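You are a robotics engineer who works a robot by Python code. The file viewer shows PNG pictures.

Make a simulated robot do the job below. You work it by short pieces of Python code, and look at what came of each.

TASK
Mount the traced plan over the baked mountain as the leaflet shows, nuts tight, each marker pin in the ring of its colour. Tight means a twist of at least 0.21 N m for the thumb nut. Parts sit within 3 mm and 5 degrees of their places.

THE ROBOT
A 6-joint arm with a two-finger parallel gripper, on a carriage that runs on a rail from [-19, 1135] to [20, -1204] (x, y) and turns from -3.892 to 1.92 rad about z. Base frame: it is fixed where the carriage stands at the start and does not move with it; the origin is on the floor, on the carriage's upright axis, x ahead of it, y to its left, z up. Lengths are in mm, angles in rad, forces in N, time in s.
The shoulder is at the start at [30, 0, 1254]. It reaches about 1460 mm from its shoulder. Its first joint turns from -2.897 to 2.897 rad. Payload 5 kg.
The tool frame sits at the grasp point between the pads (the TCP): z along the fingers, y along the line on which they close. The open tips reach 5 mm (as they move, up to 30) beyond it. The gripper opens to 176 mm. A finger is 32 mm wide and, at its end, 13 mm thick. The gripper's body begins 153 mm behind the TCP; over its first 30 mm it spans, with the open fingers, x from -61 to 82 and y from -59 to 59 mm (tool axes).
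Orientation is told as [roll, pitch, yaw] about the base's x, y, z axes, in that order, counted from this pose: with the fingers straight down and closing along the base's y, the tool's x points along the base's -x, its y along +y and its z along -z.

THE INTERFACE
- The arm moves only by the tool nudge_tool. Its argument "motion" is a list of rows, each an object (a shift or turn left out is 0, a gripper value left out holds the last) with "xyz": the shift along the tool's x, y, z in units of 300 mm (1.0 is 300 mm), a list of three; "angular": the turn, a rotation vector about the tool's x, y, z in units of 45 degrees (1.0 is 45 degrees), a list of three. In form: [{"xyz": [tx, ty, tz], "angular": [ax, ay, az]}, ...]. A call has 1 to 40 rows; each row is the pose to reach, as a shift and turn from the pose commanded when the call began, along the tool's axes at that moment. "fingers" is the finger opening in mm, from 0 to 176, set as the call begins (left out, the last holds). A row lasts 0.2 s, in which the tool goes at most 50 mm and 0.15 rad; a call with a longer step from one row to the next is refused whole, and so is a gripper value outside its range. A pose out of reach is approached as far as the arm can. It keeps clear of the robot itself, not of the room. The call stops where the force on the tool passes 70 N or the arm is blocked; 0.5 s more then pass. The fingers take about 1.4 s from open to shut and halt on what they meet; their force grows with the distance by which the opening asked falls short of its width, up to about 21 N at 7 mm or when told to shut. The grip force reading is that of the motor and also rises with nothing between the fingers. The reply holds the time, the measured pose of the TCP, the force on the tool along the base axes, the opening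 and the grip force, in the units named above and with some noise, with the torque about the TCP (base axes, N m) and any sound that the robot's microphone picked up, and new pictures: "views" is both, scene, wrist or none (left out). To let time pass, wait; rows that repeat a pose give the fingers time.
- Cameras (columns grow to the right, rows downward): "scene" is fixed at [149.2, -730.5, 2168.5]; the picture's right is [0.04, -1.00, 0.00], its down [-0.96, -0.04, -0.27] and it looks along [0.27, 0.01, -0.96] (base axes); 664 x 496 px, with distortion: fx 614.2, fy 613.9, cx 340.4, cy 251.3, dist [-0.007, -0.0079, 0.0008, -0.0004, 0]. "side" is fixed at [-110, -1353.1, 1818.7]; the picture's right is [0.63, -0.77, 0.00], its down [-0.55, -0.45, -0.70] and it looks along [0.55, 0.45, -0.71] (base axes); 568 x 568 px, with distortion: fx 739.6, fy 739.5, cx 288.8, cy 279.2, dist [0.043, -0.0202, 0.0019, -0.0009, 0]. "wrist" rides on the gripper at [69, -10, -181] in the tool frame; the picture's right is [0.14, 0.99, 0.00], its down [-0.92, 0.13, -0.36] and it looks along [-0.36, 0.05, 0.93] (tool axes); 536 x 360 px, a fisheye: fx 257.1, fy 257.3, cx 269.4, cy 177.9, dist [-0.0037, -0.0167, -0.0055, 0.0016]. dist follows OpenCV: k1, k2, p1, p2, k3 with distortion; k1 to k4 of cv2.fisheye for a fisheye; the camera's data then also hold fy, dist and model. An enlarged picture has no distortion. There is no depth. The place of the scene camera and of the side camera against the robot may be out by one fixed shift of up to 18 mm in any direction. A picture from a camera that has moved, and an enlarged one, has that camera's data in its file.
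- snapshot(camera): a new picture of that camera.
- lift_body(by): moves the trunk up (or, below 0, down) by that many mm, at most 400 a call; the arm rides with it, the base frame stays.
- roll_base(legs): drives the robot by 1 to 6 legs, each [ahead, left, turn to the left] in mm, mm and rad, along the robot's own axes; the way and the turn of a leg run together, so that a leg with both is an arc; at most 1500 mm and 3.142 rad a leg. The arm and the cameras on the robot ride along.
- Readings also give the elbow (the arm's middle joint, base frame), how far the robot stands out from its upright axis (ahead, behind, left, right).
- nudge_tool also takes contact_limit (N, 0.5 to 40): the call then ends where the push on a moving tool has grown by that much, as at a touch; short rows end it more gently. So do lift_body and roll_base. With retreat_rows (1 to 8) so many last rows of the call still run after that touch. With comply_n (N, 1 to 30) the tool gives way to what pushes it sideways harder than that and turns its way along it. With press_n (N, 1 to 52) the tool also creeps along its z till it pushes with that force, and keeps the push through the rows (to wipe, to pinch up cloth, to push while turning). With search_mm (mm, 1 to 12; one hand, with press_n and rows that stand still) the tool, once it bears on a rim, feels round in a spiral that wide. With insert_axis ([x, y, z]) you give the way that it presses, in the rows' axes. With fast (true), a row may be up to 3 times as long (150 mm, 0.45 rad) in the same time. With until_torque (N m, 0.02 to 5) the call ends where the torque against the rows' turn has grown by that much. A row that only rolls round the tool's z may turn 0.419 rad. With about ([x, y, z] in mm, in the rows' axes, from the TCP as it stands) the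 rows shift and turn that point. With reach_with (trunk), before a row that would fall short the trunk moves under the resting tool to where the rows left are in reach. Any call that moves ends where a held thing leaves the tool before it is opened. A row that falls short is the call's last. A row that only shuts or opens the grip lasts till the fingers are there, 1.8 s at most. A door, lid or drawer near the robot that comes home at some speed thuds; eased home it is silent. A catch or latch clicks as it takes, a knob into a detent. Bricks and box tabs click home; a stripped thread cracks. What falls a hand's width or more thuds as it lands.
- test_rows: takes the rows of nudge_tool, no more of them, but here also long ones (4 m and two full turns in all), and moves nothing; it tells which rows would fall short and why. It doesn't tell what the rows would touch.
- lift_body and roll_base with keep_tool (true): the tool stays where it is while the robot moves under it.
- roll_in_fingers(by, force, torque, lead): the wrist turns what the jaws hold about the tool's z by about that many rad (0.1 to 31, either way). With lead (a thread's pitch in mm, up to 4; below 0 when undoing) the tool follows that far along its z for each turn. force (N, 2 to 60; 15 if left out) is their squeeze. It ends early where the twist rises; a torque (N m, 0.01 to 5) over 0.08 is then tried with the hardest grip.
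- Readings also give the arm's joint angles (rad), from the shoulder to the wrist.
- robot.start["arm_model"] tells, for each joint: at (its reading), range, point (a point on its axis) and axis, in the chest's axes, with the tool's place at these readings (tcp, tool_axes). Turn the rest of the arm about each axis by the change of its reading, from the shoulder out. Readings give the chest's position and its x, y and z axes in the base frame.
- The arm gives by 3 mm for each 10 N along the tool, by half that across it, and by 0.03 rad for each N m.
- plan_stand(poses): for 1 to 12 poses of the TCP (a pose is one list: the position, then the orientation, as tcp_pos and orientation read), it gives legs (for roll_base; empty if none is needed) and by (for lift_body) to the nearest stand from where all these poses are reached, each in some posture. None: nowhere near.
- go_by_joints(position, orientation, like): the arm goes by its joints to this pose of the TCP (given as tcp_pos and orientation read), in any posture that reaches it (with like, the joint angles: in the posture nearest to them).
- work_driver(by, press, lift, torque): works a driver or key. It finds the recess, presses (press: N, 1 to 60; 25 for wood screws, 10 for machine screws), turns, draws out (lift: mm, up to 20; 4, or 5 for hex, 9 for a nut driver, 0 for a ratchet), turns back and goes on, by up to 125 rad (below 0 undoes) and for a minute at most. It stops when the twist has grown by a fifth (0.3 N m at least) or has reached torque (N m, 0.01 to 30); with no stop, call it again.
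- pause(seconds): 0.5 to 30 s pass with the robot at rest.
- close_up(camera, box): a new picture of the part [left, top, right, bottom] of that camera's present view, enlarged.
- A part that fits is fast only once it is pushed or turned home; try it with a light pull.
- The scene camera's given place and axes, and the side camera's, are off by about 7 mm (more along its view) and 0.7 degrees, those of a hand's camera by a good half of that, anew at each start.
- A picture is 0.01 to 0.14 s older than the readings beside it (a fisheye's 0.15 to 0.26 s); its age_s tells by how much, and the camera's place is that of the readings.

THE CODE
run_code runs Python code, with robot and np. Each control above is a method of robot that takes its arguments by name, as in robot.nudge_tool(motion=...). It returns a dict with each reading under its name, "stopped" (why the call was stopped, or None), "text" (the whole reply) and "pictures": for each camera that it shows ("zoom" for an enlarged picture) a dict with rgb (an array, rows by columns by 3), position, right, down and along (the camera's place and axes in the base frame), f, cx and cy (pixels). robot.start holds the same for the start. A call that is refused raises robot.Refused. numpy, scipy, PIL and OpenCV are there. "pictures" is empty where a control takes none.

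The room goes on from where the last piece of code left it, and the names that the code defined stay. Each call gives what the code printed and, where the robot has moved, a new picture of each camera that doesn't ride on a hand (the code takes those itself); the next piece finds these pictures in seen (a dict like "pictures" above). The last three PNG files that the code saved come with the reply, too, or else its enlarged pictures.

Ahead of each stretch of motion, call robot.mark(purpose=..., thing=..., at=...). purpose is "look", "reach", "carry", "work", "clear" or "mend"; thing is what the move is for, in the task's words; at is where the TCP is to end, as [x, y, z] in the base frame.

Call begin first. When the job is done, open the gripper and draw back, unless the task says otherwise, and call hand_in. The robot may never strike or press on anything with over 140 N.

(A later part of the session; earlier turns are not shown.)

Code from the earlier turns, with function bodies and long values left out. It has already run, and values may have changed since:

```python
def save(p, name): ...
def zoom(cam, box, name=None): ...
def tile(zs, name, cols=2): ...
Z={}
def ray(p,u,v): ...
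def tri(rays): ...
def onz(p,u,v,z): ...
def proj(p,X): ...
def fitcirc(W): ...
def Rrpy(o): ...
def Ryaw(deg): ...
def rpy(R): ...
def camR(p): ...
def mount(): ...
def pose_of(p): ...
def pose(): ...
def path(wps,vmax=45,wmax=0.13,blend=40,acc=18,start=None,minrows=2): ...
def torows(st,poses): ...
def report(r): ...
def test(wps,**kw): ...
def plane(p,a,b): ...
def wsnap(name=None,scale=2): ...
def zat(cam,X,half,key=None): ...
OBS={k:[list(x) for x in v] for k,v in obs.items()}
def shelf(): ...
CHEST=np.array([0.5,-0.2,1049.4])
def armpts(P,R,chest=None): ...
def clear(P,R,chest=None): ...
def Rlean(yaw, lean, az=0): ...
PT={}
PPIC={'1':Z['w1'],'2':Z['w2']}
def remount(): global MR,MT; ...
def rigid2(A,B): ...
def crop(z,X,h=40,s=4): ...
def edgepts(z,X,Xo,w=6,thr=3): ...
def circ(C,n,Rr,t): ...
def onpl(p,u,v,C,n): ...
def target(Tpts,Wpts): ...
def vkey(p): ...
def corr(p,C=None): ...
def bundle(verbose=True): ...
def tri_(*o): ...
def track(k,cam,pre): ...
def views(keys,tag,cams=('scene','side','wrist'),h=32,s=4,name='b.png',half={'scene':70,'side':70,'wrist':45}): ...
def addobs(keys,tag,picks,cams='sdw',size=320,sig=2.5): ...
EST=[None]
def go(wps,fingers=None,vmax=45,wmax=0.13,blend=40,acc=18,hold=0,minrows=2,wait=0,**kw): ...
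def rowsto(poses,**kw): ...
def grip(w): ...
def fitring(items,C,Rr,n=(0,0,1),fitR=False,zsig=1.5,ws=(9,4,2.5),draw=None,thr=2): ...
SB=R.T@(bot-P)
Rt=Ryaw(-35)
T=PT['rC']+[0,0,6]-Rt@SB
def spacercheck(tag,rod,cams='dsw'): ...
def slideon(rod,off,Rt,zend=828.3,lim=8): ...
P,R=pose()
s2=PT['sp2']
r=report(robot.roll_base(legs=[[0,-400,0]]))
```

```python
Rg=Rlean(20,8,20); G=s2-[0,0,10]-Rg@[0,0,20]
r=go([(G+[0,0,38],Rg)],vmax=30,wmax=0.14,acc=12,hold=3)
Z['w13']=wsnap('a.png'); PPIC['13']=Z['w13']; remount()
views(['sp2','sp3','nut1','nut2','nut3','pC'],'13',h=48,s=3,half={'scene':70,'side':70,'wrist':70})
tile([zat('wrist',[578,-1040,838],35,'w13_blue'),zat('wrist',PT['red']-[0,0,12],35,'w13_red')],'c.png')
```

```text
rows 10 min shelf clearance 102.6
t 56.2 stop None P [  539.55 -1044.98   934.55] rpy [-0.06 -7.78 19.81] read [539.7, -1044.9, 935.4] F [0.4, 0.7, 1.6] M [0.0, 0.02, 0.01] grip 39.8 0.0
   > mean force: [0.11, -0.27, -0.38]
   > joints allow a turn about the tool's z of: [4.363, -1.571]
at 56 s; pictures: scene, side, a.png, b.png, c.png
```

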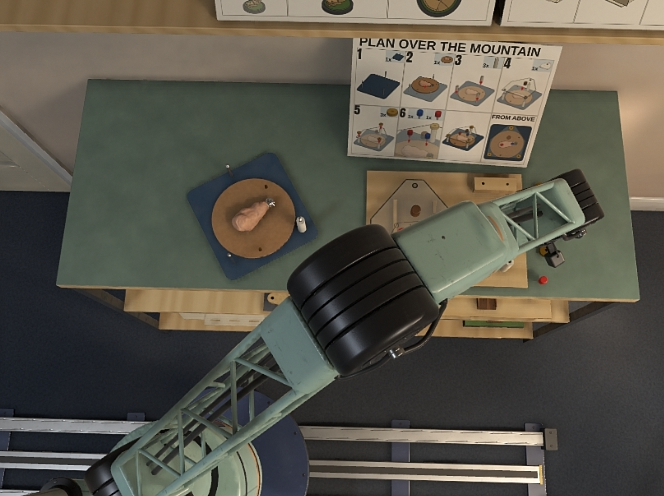

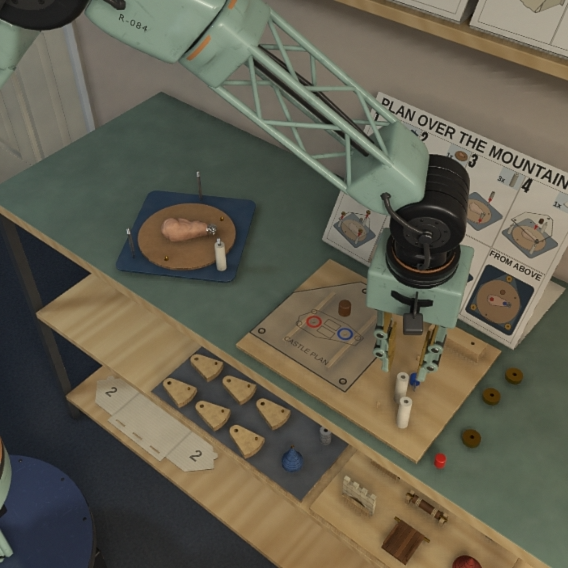

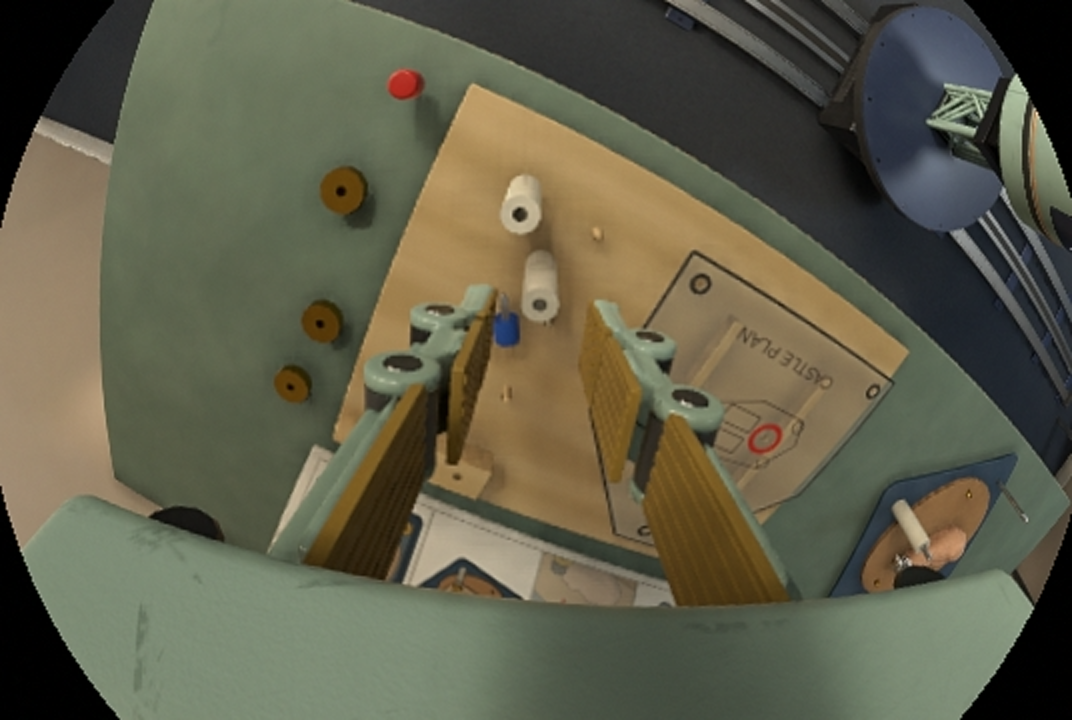

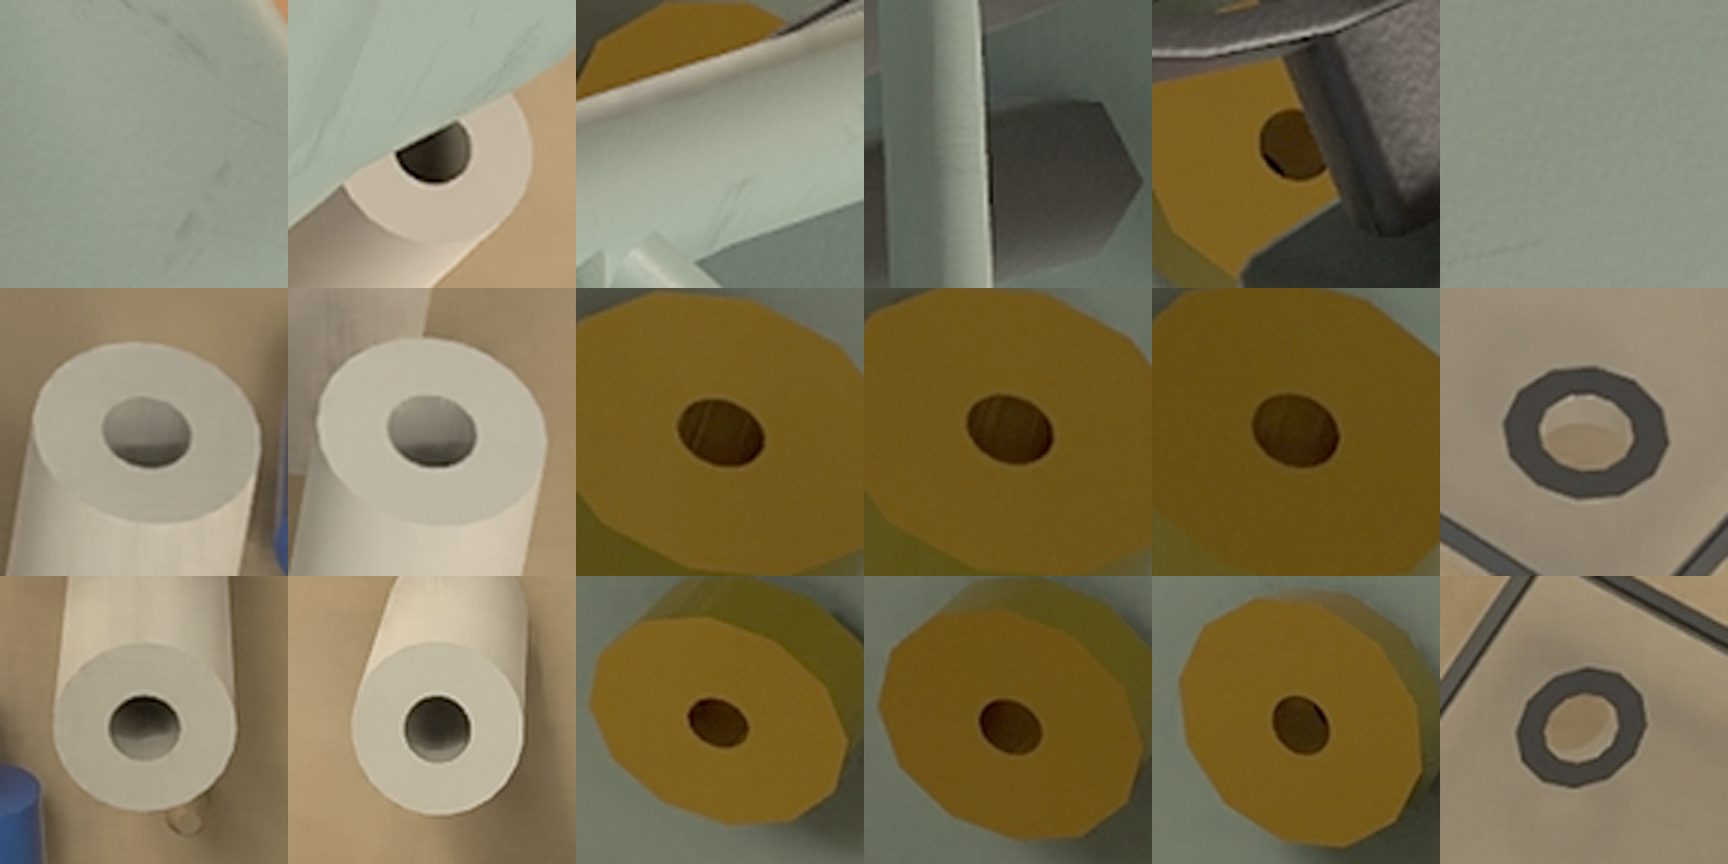

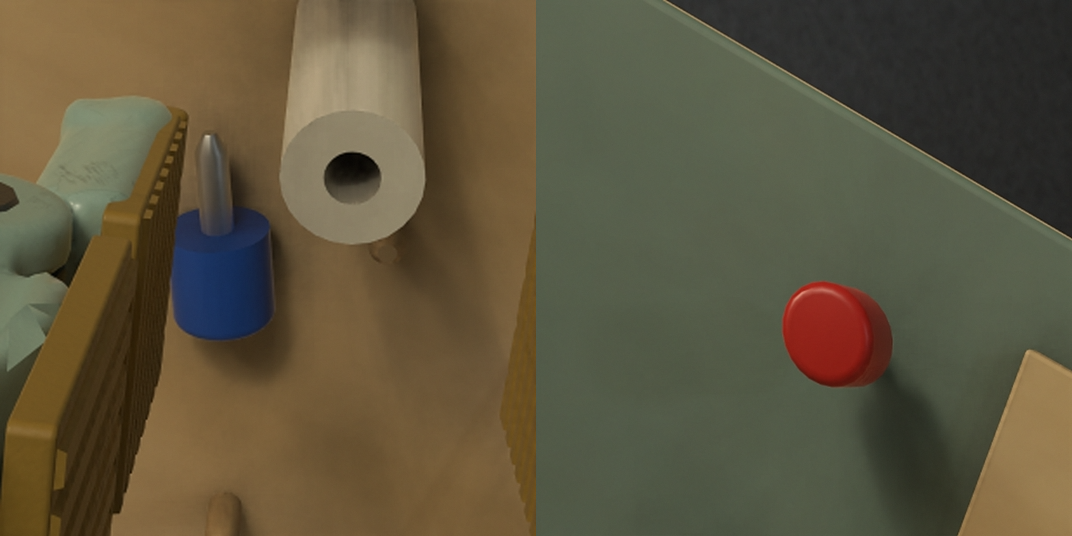

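```python
addobs(['sp2','sp3','nut1','nut2','nut3','pC'],'13',[[None]*6,[(147,432),(432,431),(721,432.5),(1010,429.5),(1295.5,430.5),None],[(145,728),(438,729),(718,722.5),(1010.5,727),(1301,725),(1581,727)]],size=288,sig=1.5)
OBS['red'].append(['w13_red',826-536,333,1.5])
VS=np.array([0.5,0.5,0.5,1.5,1.5,1.5])
bundle(['rA','rB','rC','sp2','sp3','nut1','nut2','nut3','red','pC','knob','tipL4'])
s2=PT['sp2']; G=s2-[0,0,10]-Rg@[0,0,20]
r=go([(G+[0,0,22],Rg),(G,Rg)],fingers=33,vmax=14,acc=6,blend=8)
r=grip(0); EST[0]=None
P,R=pose(); zat('wrist',s2-[0,0,20],35,'w14'); zat('side',s2,70,'d14'); D={}
top,_=fitring([('w14','all')],s2,9,zsig=0.01,draw=D)
bot,_=fitring([('w14','near')],top-[0,0,58],9,zsig=0.01,draw=D)
ST=R.T@(top-P); SB=R.T@(bot-P); print(ST,SB,top-bot)
tile(list(D.values())+[Z['d14']],'a.png')
```

```text
wrist [-0.48 -0.26 -9.42 -6.66  3.97  3.78] +- [0.39 0.63 1.14 1.79 1.43 1.19]
last views [array([ 0.41,  0.25,  0.14, -0.58,  0.92, -0.02]), array([ 0.62, -0.19,  0.28,  0.46,  1.68, -0.59]), array([-0.  ,  0.15, -0.23, -0.33,  1.26, -0.73])]
pC [ 500.65 -960.65  844.83] sd [0.55 0.54 1.26] res [0.05 0.01 0.26 0.11]
knob [ 621.77 -873.37  866.74] sd [0.61 0.53 1.35] res [0.31 0.31 0.64]
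sp2 [  540.15 -1043.8    886.6 ] sd [0.62 0.58 1.37] res [0.22 0.09 0.06 0.03]
sp3 [  504.69 -1072.42   886.59] sd [0.62 0.6  1.37] res [0.12 0.27 0.05 0.11]
nut1 [  697.8  -1162.32   833.85] sd [0.83 0.71 1.38] res [0.28 0.22 0.06 0.14]
nut2 [  637.68 -1153.98   833.84] sd [0.77 0.69 1.38] res [0.15 0.18 0.01 0.06]
nut3 [  549.23 -1168.61   833.85] sd [0.72 0.7  1.38] res [0.23 0.17 0.02 0.01]
red [  476.94 -1154.81   852.48] sd [0.7  0.68 1.38] res [0.12 0.05 0.09]
rB [ 491.19 -473.09  903.08] sd [0.34 0.39 1.19] res [0.13 0.11]
rC [ 577.78 -619.46  903.07] sd [0.36 0.37 1.19] res [0.08 0.03 0.07]
rA [ 695.97 -450.37  903.07] sd [0.42 0.45 1.19] res [0.04 0.79]
tipL4 [ 16.33 -38.2   26.94] sd [0.41 0.29 1.32] res [0.39 0.03]
rows 5 min shelf clearance 195.0
t 57.5 stop None P [  536.22 -1044.21   895.8 ] rpy [ 0.19 -8.24 20.24] read [536.9, -1045.3, 896.1] F [0.3, 0.7, 0.4] M [0.0, 0.01, 0.01] grip 32.8 0.0
   > joints allow a turn about the tool's z of: [4.363, -1.396]
t 58.7 stop None P [  536.28 -1044.14   895.69] rpy [ 0.2  -8.24 20.13] read [537.0, -1045.3, 896.0] F [-0.2, -0.2, -1.3] M [-0.01, 0.01, 0.02] grip 18.1 20.4
   > mean force: [-0.14, -0.16, -0.02]
   > joints allow a turn about the tool's z of: [4.363, -1.396]
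ring [  539.23 -1042.55   886.6      9.  ] n 71 med 0.047
ring [  539.28 -1042.88   828.6      9.  ] n 35 med 0.006
[-1.98  0.45  9.47] [ 6.39 -0.08 66.86] [-0.05  0.33 58.  ]
at 59 s; pictures: scene, side, a.png
```

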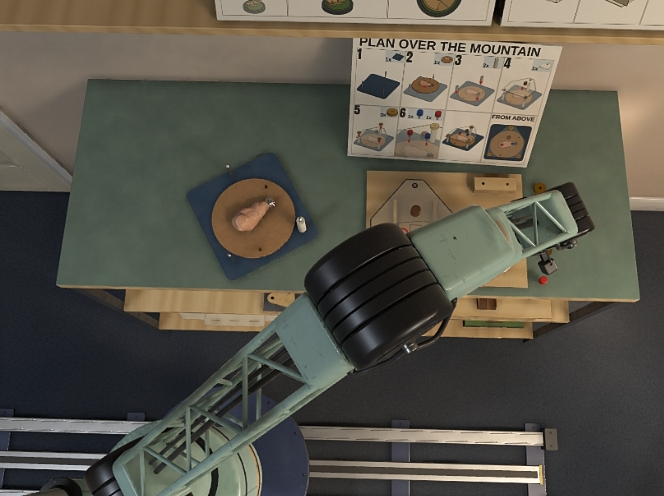

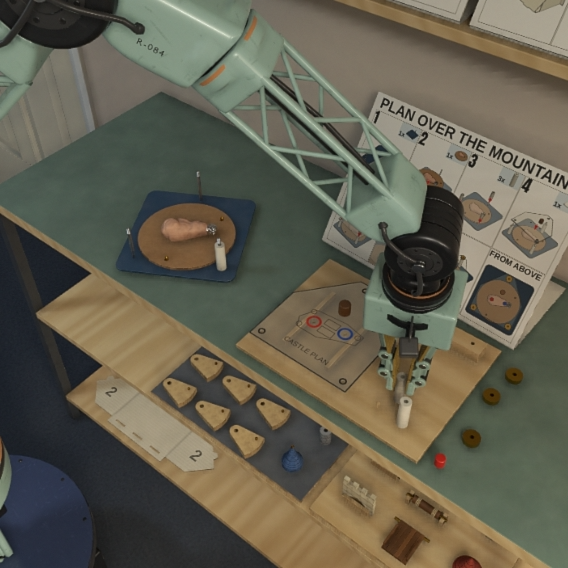

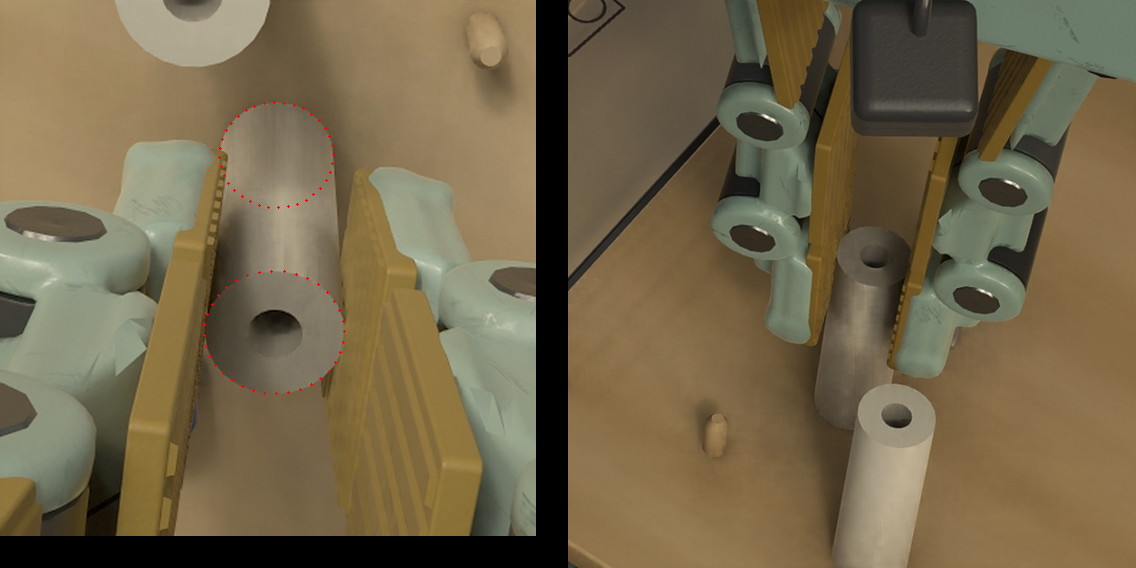

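```python
Rt=Rlean(5,8.3,5); T=PT['rA']+[0,0,6]-Rt@SB
robot.mark(purpose='carry',thing='spacer',at=[T[0],T[1],896])
r=go([(P+[0,0,62],Rg),([T[0]-8,T[1]-30,T[2]+20],Rt),(T+[0,0,12],Rt),(T,Rt)],vmax=46,acc=9,blend=25,hold=3)
o=spacercheck('15','rA')
```

```text
rows 20 min shelf clearance 40.3
t 63.4 stop None P [ 693.75 -449.78  976.01] rpy [-0.01 -8.4   4.95] read [694.0, -450.2, 974.9] F [-0.6, 0.5, -0.6] M [-0.01, -0.03, -0.03] grip 18.1 20.2
   > mean force: [0.02, -0.03, -0.25]
   > joints allow a turn about the tool's z of: [3.142, -2.793]
predicted offset [1.21 0.8  5.86]
ring [ 696.2  -450.37  908.93    9.  ] n 33 med 0.017
d [0.23 0.01 5.86]
ring [ 696.42 -450.24  908.93    9.  ] n 32 med 0.018
s [0.45 0.13 5.86]
ring [ 697.14 -449.62  908.93    9.  ] n 32 med 0.03
w [1.17 0.75 5.86]
at 63 s; pictures: scene, side, a.png
```

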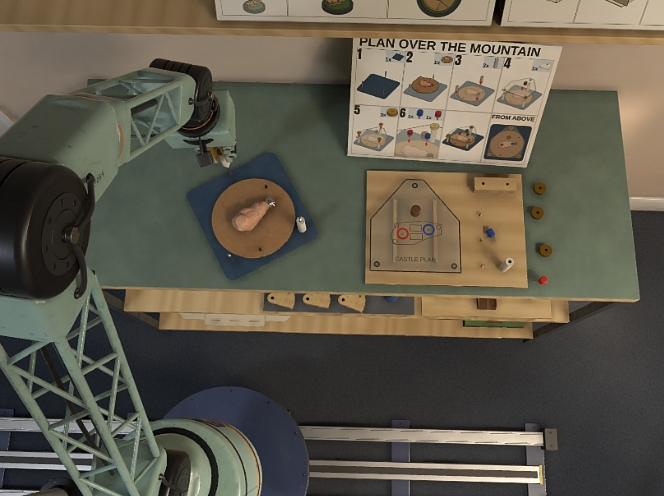

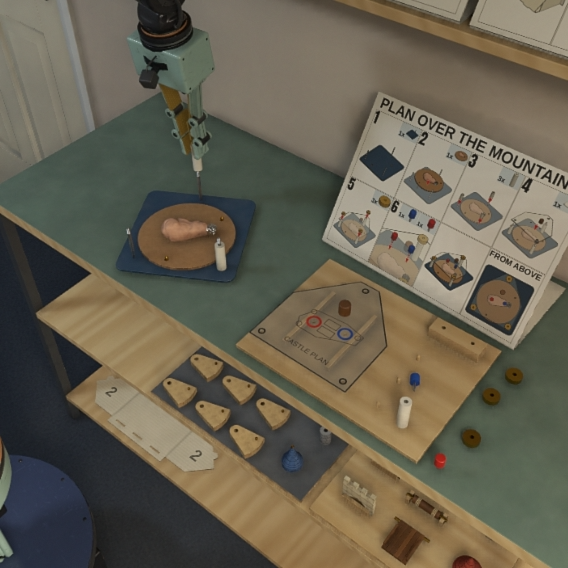

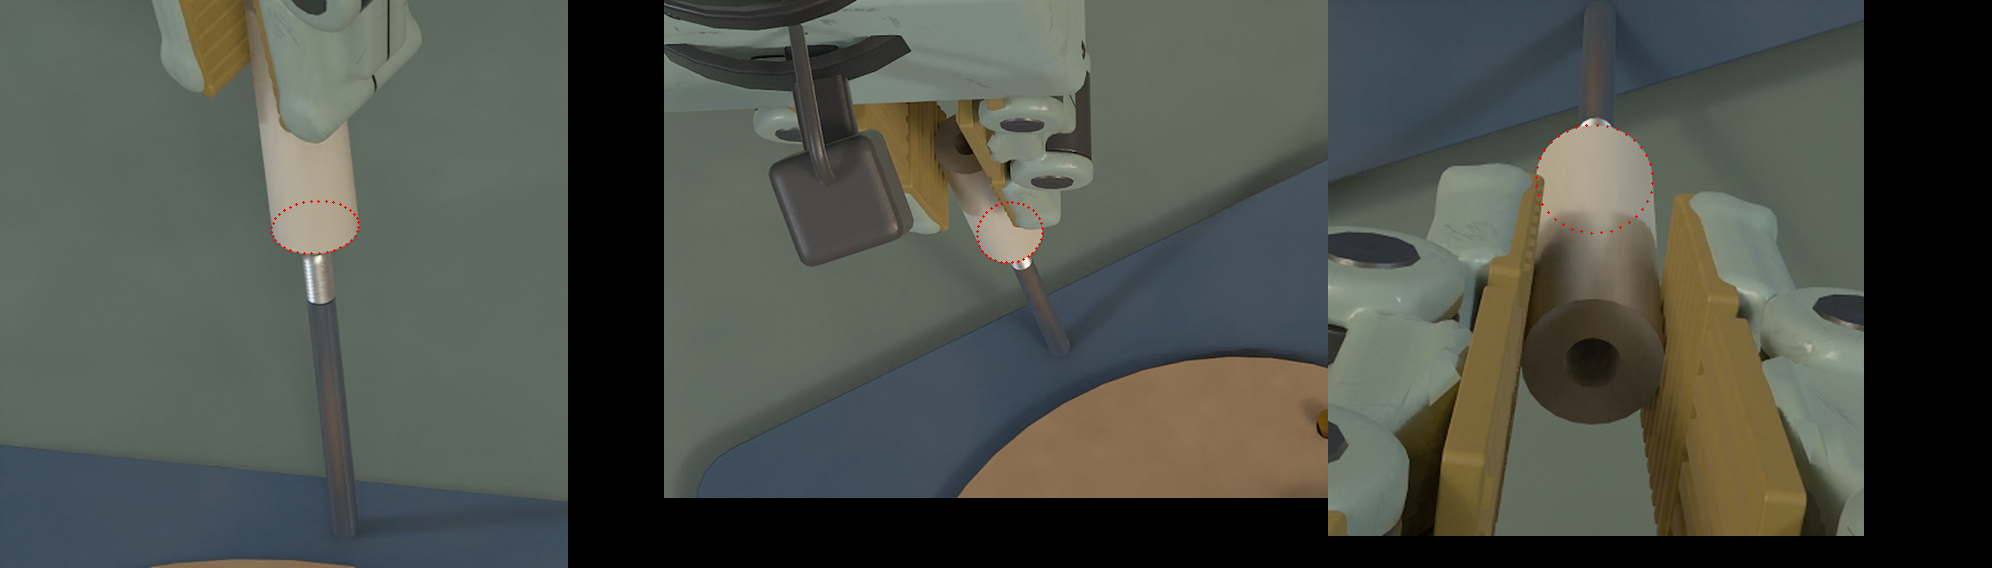

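```python
r=slideon('rA',np.array([0.35,0.1,5.86]),Rt,zend=828.5)
P,R=pose(); print(P+R@SB)
tile([zat('side',PT['rA']-[0,0,35],70),zat('wrist',P+R@[0,0,30],35)],'a.png')
```

```text
t 67.7 stop None P [ 692.72 -451.24  895.72] rpy [-0.04 -8.28  4.99] read [692.9, -450.7, 896.1] F [-0.5, 0.2, -0.6] M [-0.02, -0.07, -0.02] grip 17.6 20.8
   > joints allow a turn about the tool's z of: [3.142, -2.793]
[ 696.02 -451.09  828.64]
at 68 s; pictures: scene, side, a.png
```

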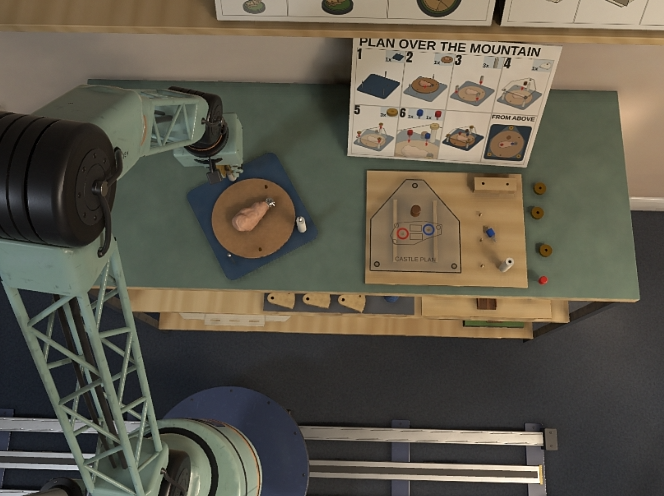

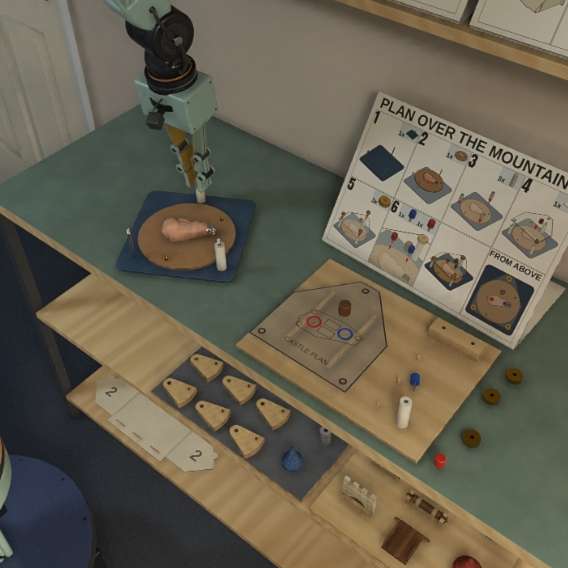

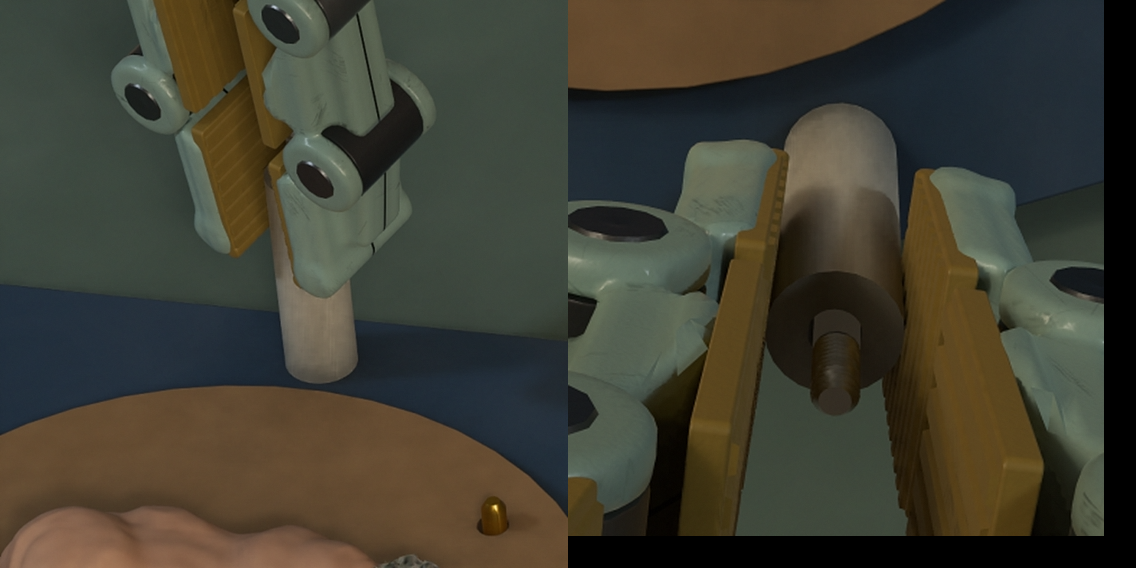

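```python
P,R=pose()
robot.mark(purpose='clear',thing='spacer',at=[P[0]-6,P[1],950])
r=go([([P[0]-6,P[1],950],Rt)],fingers=40,vmax=28,acc=14,wait=1)
s3=PT['sp3']; Rg=Ryaw(0); G=s3+[0,0,12]
robot.mark(purpose='reach',thing='spacer',at=G.tolist())
r=go([([640,-590,968],Rlean(4,5,4)),(G+[10,35,50],Rg),(G+[0,0,36],Rg)],vmax=46,acc=12,blend=30,hold=2)
zat('wrist',s3-[0,0,10],45,'w16'); zat('side',s3,70,'d16'); D={}
for k in ('w16','d16'): fitring([(k,'all')],s3,9,zsig=0.01,draw=D)
tile(list(D.values()),'a.png')
```

```text
rows 4 min shelf clearance 57.2
t 69.6 stop None P [ 687.17 -452.32  949.88] rpy [-0.01 -8.38  5.  ] read [687.7, -452.4, 949.1] F [-0.8, 0.3, 0.4] M [-0.01, 0.01, 0.01] grip 40.0 0.1
   > joints allow a turn about the tool's z of: [3.142, -2.793]
rows 18 min shelf clearance 57.7
t 74.0 stop None P [  504.33 -1073.88   933.47] rpy [ 0.3  -0.06 -0.09] read [504.0, -1073.7, 934.6] F [-0.1, 0.8, -0.6] M [0.01, 0.02, 0.01] grip 40.0 0.0
   > mean force: [-0.06, 0.24, 0.32]
   > joints allow a turn about the tool's z of: [3.84, -1.92]
ring [  504.59 -1072.65   886.59     9.  ] n 70 med 0.035
ring [  504.63 -1072.43   886.59     9.  ] n 71 med 0.006
at 74 s; pictures: scene, side, a.png
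```

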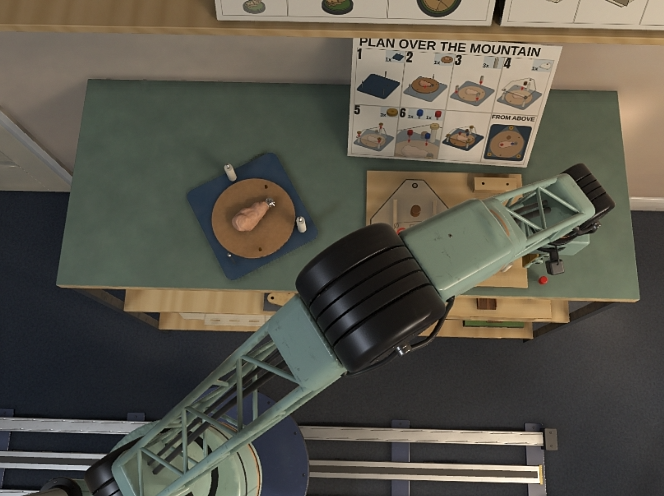

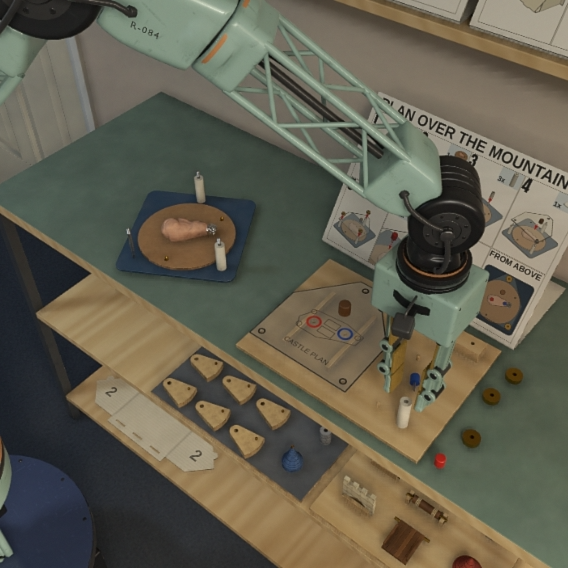

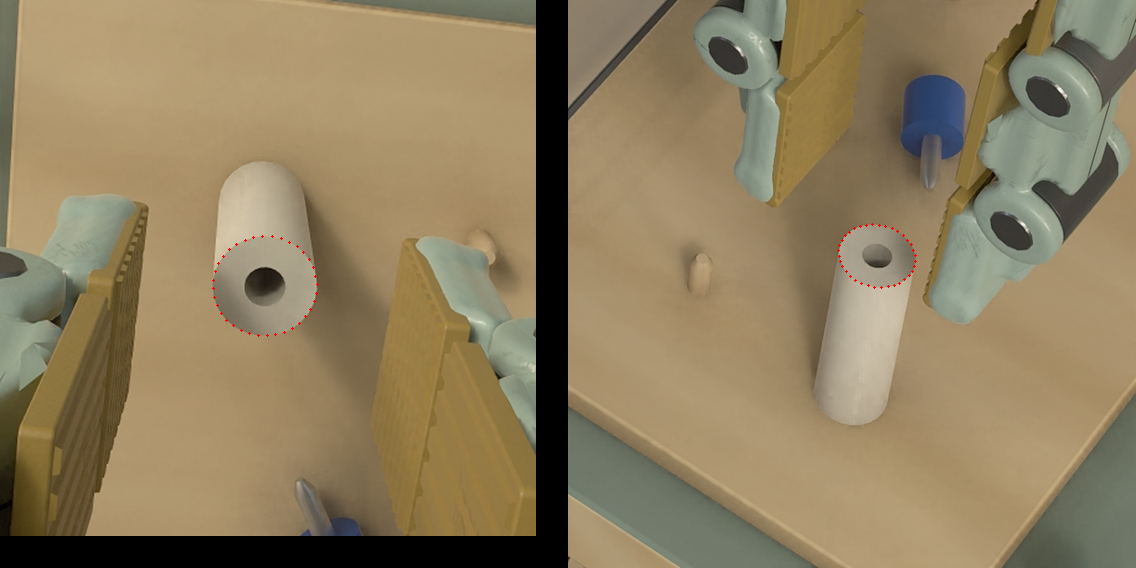

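```python
r=go([(G+[0,0,22],Rg),(G,Rg)],fingers=33,vmax=14,acc=6,blend=8)
r=grip(0); EST[0]=None
assert 16<r['grip_width']<20
P,R=pose(); zat('wrist',s3-[0,0,20],35,'w17'); D={}
top,_=fitring([('w17','all')],s3,9,zsig=0.01,draw=D)
bot,_=fitring([('w17','near')],top-[0,0,58],9,zsig=0.01,draw=D)
ST=R.T@(top-P); SB=R.T@(bot-P); print(ST,SB,top-bot); tile(list(D.values()),'b.png',1)
assert np.linalg.norm((ST-SB)[:2])<1.5
Rt=Ryaw(10); T=PT['rB']+[0,0,6]-Rt@SB
robot.mark(purpose='carry',thing='spacer',at=[T[0],T[1],899])
r=go([(P+[0,0,62],Rg),([T[0],T[1]-30,T[2]+20],Rt),(T+[0,0,12],Rt),(T,Rt)],vmax=46,acc=9,blend=25,hold=3)
o=spacercheck('18','rB')
```

```text
rows 5 min shelf clearance 187.2
t 75.5 stop None P [  506.2  -1071.52   901.96] rpy [-0.3  -0.15 -0.12] read [506.2, -1071.3, 900.0] F [0.5, -0.5, -0.1] M [-0.04, 0.0, 0.01] grip 33.0 0.1
   > joints allow a turn about the tool's z of: [3.84, -1.92]
t 76.2 stop None P [  506.27 -1071.65   901.77] rpy [-0.32 -0.15  0.14] read [506.3, -1071.5, 899.8] F [0.0, 0.8, 0.1] M [-0.01, -0.01, -0.02] grip 16.6 20.6
   > mean force: [0.14, -0.06, 0.64]
   > joints allow a turn about the tool's z of: [3.84, -1.92]
ring [  505.72 -1071.16   886.59     9.  ] n 68 med 0.065
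ring [  505.52 -1072.59   828.59     9.  ] n 30 med 0.036
[ 0.59  0.58 15.17] [ 0.94 -0.53 73.18] [ 0.2   1.44 58.  ]
rows 20 min shelf clearance 178.0
t 81.0 stop None P [ 489.62 -471.96  982.07] rpy [ 0.13  0.32 10.13] read [491.4, -473.0, 980.9] F [0.3, 0.0, 0.3] M [0.01, 0.01, 0.01] grip 16.6 20.7
   > mean force: [0.0, -0.07, 0.2]
   > joints allow a turn about the tool's z of: [3.316, -2.618]
predicted offset [-2.84  0.53  5.82]
ring [ 489.19 -472.08  908.9     9.  ] n 32 med 0.032
d [-1.99  1.01  5.82]
ring [ 488.88 -472.6   908.9     9.  ] n 28 med 0.012
s [-2.31  0.49  5.82]
ring [ 488.33 -472.5   908.9     9.  ] n 32 med 0.023
w [-2.86  0.59  5.82]
at 81 s; pictures: scene, side, b.png, a.png
```

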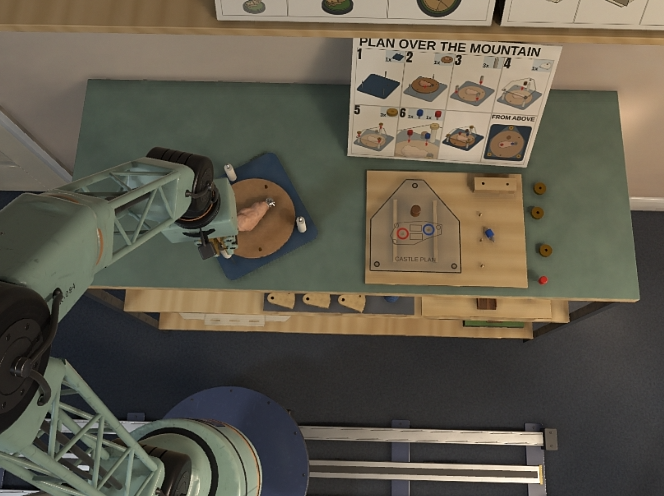

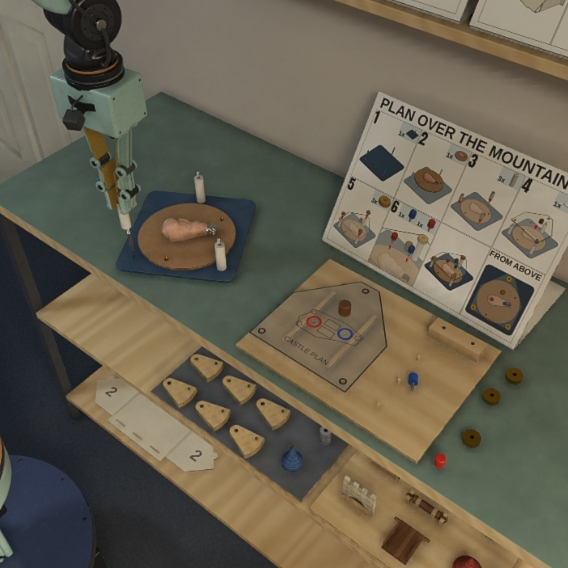

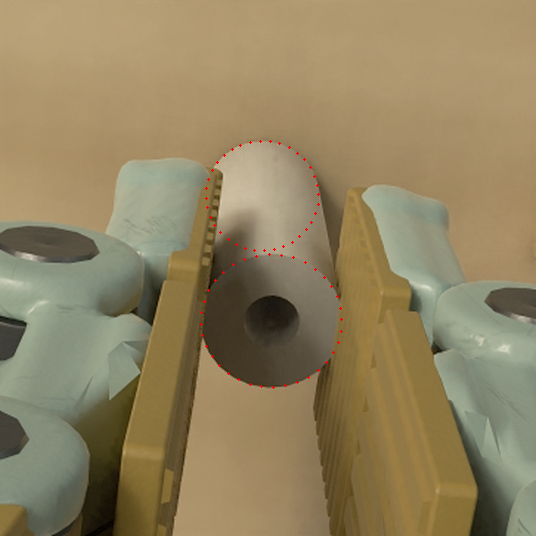

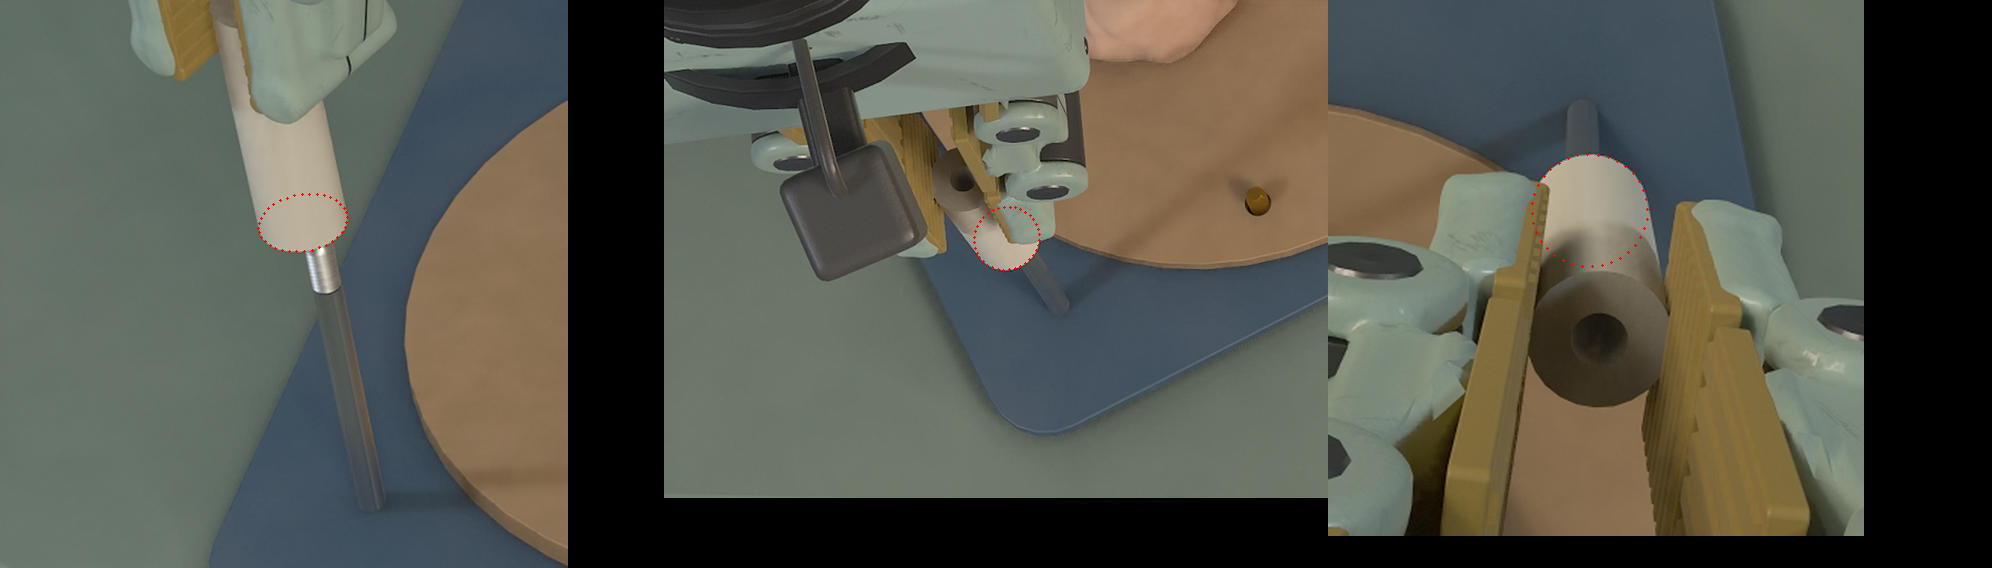

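```python
r=slideon('rB',np.array([-2.45,0.35,6.4]),Rt,zend=828.5)
P,R=pose(); print(P+R@SB)
tile([zat('side',PT['rB']-[0,0,35],70),zat('wrist',P+R@[0,0,30],35),zat('scene',[575,-1040,838],70,'s19_blue'),zat('side',[575,-1040,838],60,'d19_blue')],'a.png')
```

```text
t 83.1 stop stopped in row 8: the force on the tool changed by as much as was asked; the commanded pose now lies on the row's line, as far along as the tool got P [ 494.38 -472.19  962.52] rpy [ 0.06 -0.23 10.12] read [492.7, -472.6, 962.6] F [-0.6, 0.2, 0.7] M [-0.06, -0.03, 0.0] grip 16.6 20.8
   > joints allow a turn about the tool's z of: [3.316, -2.618]
   > stopped in row 8: the force on the tool changed by as much as was asked; the commanded pose now lies on the row's line, as far along as the tool got
[ 493.83 -472.75  889.34]
at 83 s; pictures: scene, side, a.png
```

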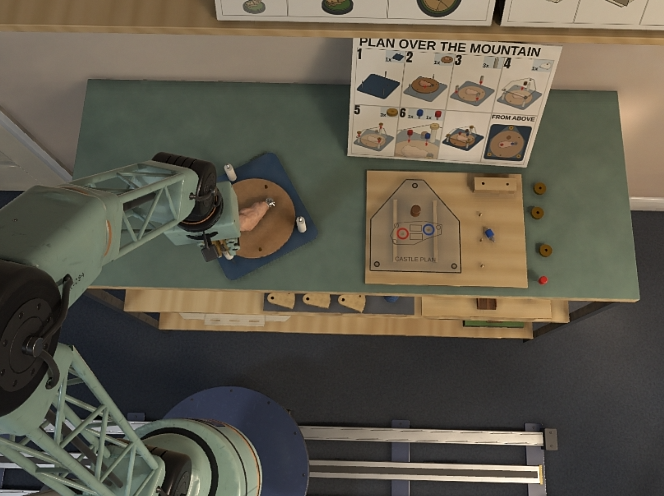

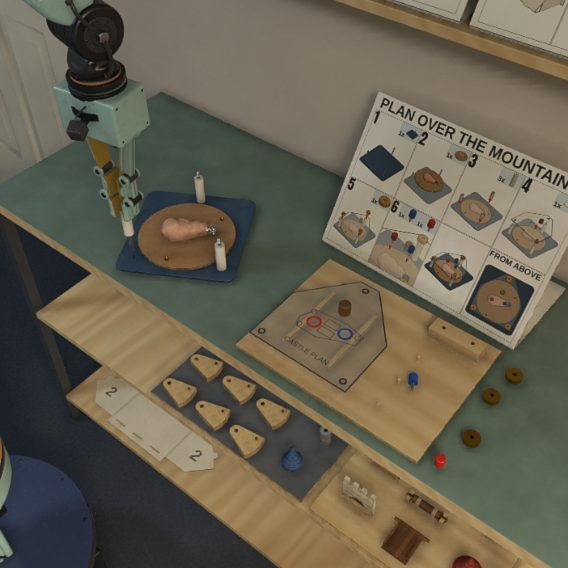

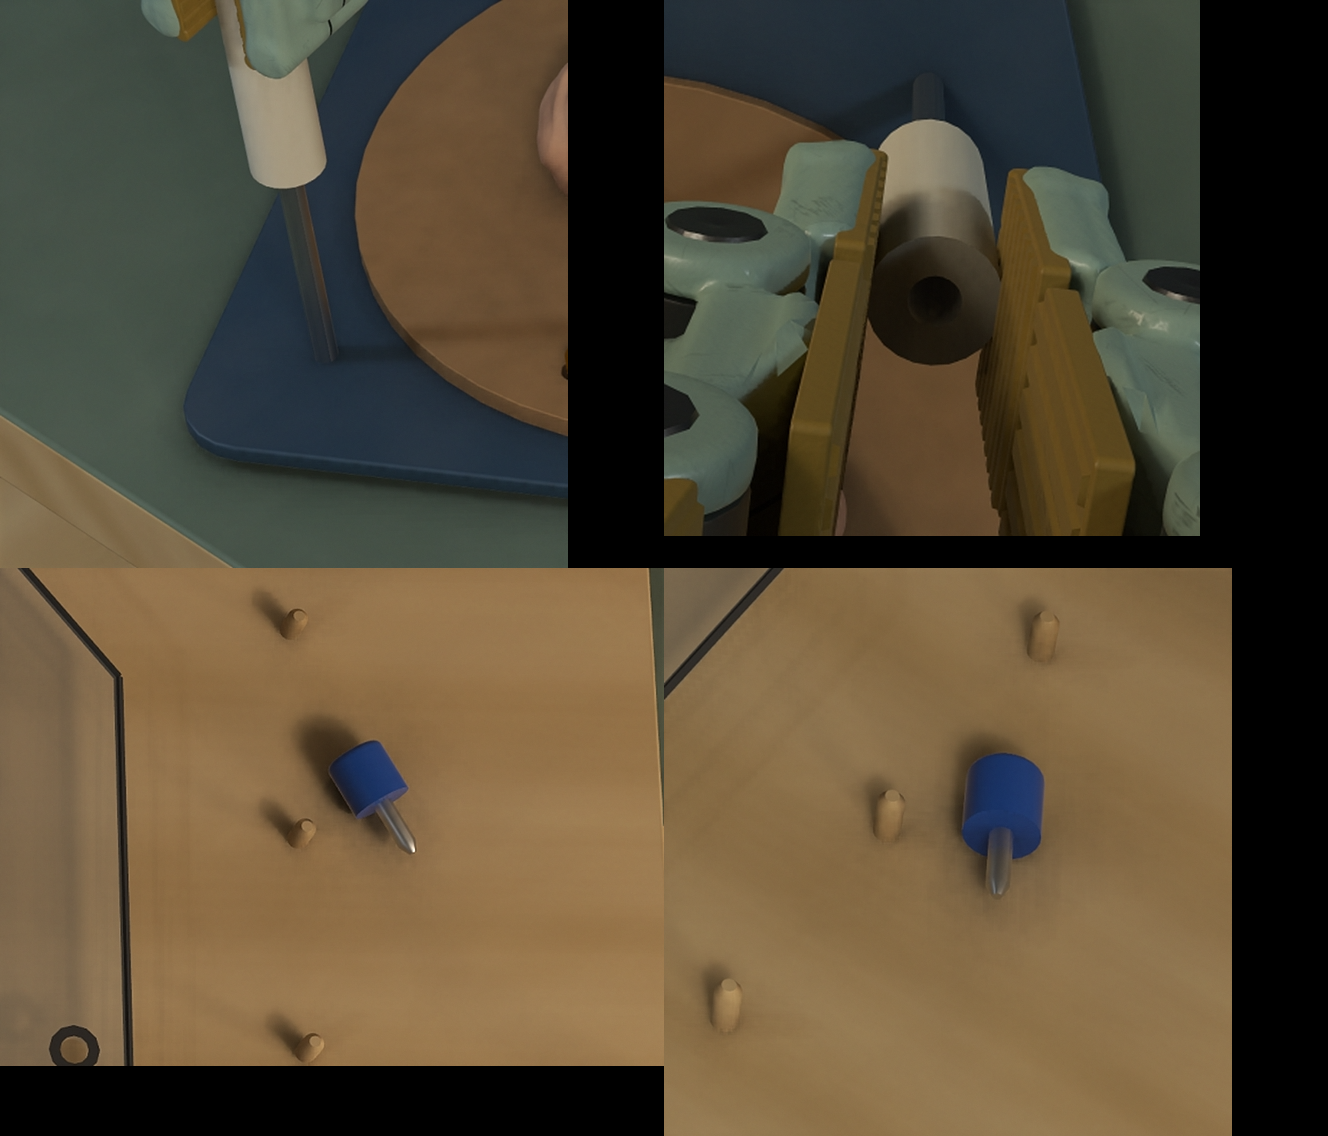

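```python
o=spacercheck('19','rB'); P,R=pose(); D={}
for k,part in (('w19','all'),('s19','all')):
    t_=fitring([(k,part)],P+R@ST,9,zsig=0.01,draw=D)[0]; print(k,t_-PT['rB'],R.T@(t_-P))
print(R.T@(PT['rB']+o['w']-P))
tile(list(D.values()),'b.png')
```

```text
predicted offset [  2.64   0.34 -13.73]
ring [ 492.69 -471.37  889.34    9.  ] n 35 med 0.001
d [  1.5    1.72 -13.73]
ring [ 491.85 -473.17  889.34    9.  ] n 30 med 0.007
s [  0.66  -0.08 -13.73]
ring [ 492.99 -472.63  889.34    9.  ] n 33 med 0.021
w [  1.8    0.47 -13.73]
ring [ 493.95 -471.64  947.35    9.  ] n 67 med 0.037
w19 [ 2.77  1.45 44.27] [ 0.39  0.6  15.17]
ring [ 492.77 -472.42  947.35    9.  ] n 49 med 0.133
s19 [ 1.59  0.67 44.27] [ 1.69  0.04 15.17]
[ 1.75 -0.26 73.17]
at 83 s; pictures: a.png, b.png
```

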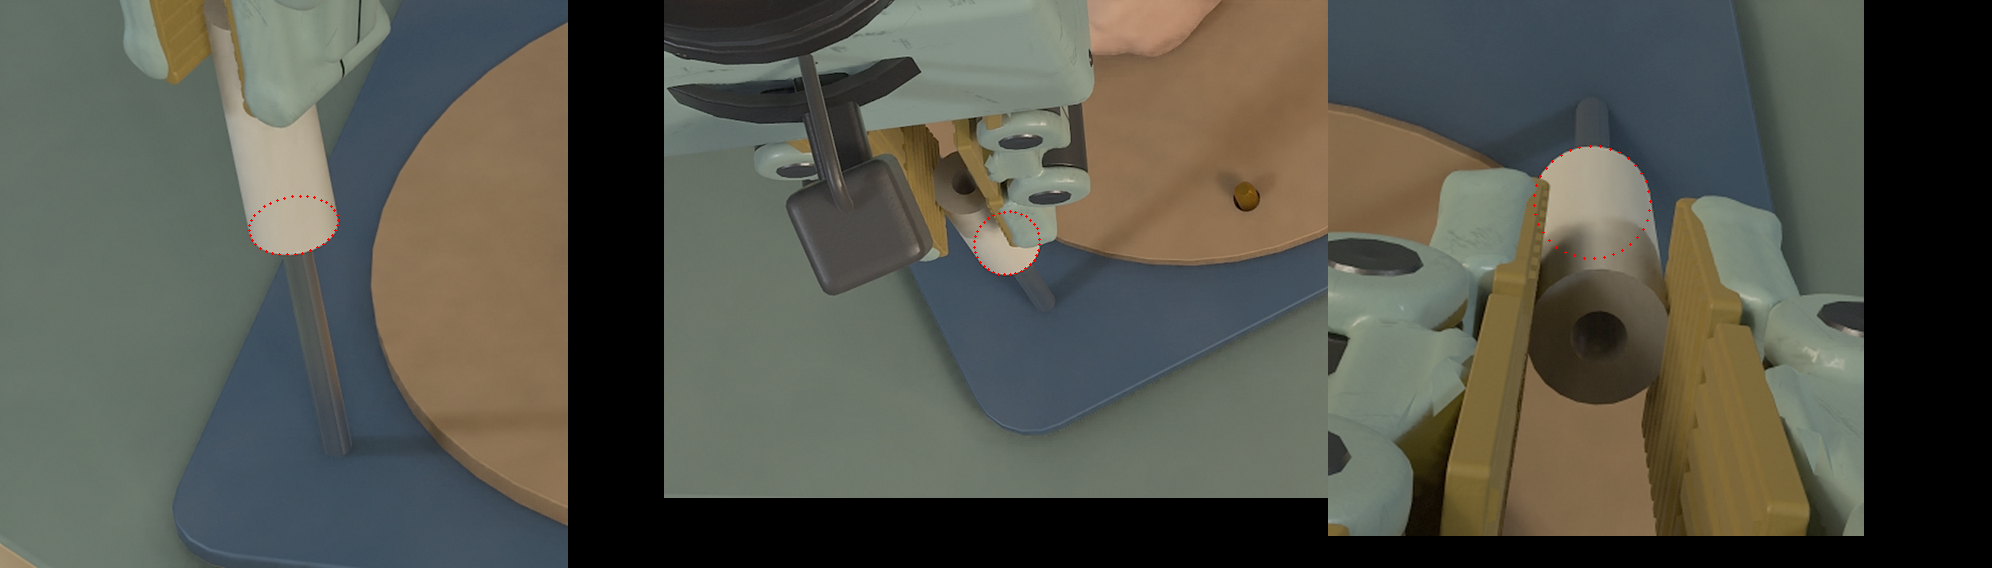

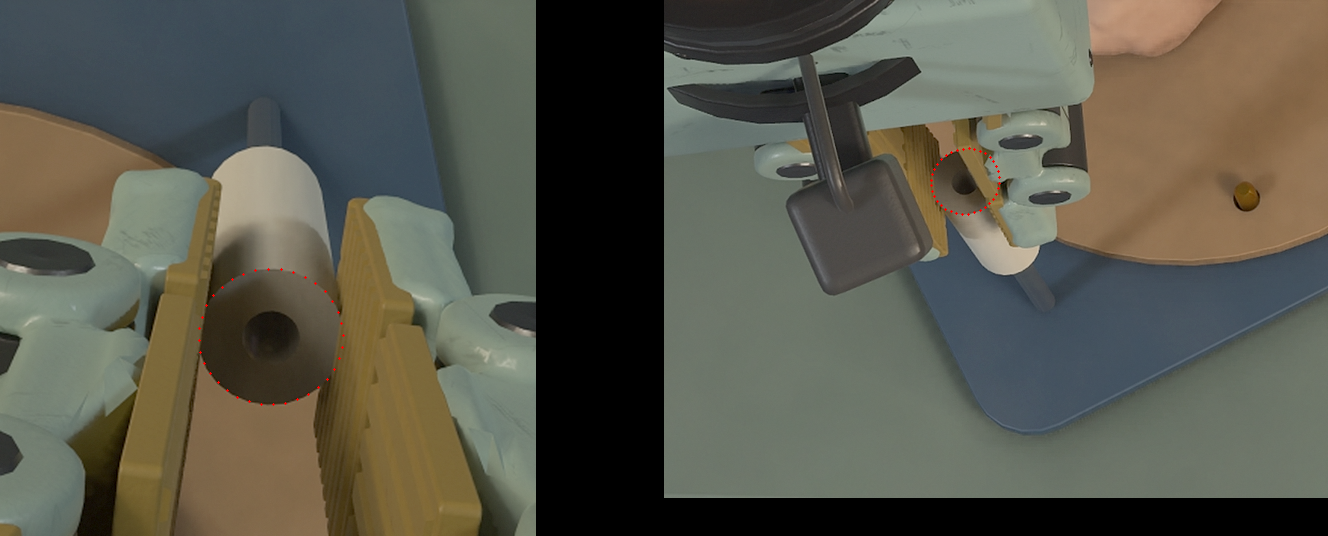

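```python
P,R=pose()
r=rowsto([(P+[-0.9,-0.2,-d],R) for d in [1.5,5]+list(np.linspace(9.5,59,11))+[61.5,62.5]],contact_limit=10)
P,R=pose(); print(P+R@SB)
tile([zat('side',PT['rB']-[0,0,35],70),zat('wrist',P+R@[0,0,30],35)],'a.png')
```

```text
t 86.6 stop None P [ 493.23 -471.63  901.35] rpy [-0.04 -0.26 10.15] read [492.0, -473.3, 900.3] F [-0.1, -2.8, 0.3] M [-0.02, 0.0, 0.0] grip 16.6 20.2
   > joints allow a turn about the tool's z of: [3.316, -2.618]
[ 492.74 -472.31  828.17]
at 87 s; pictures: scene, side, a.png
```

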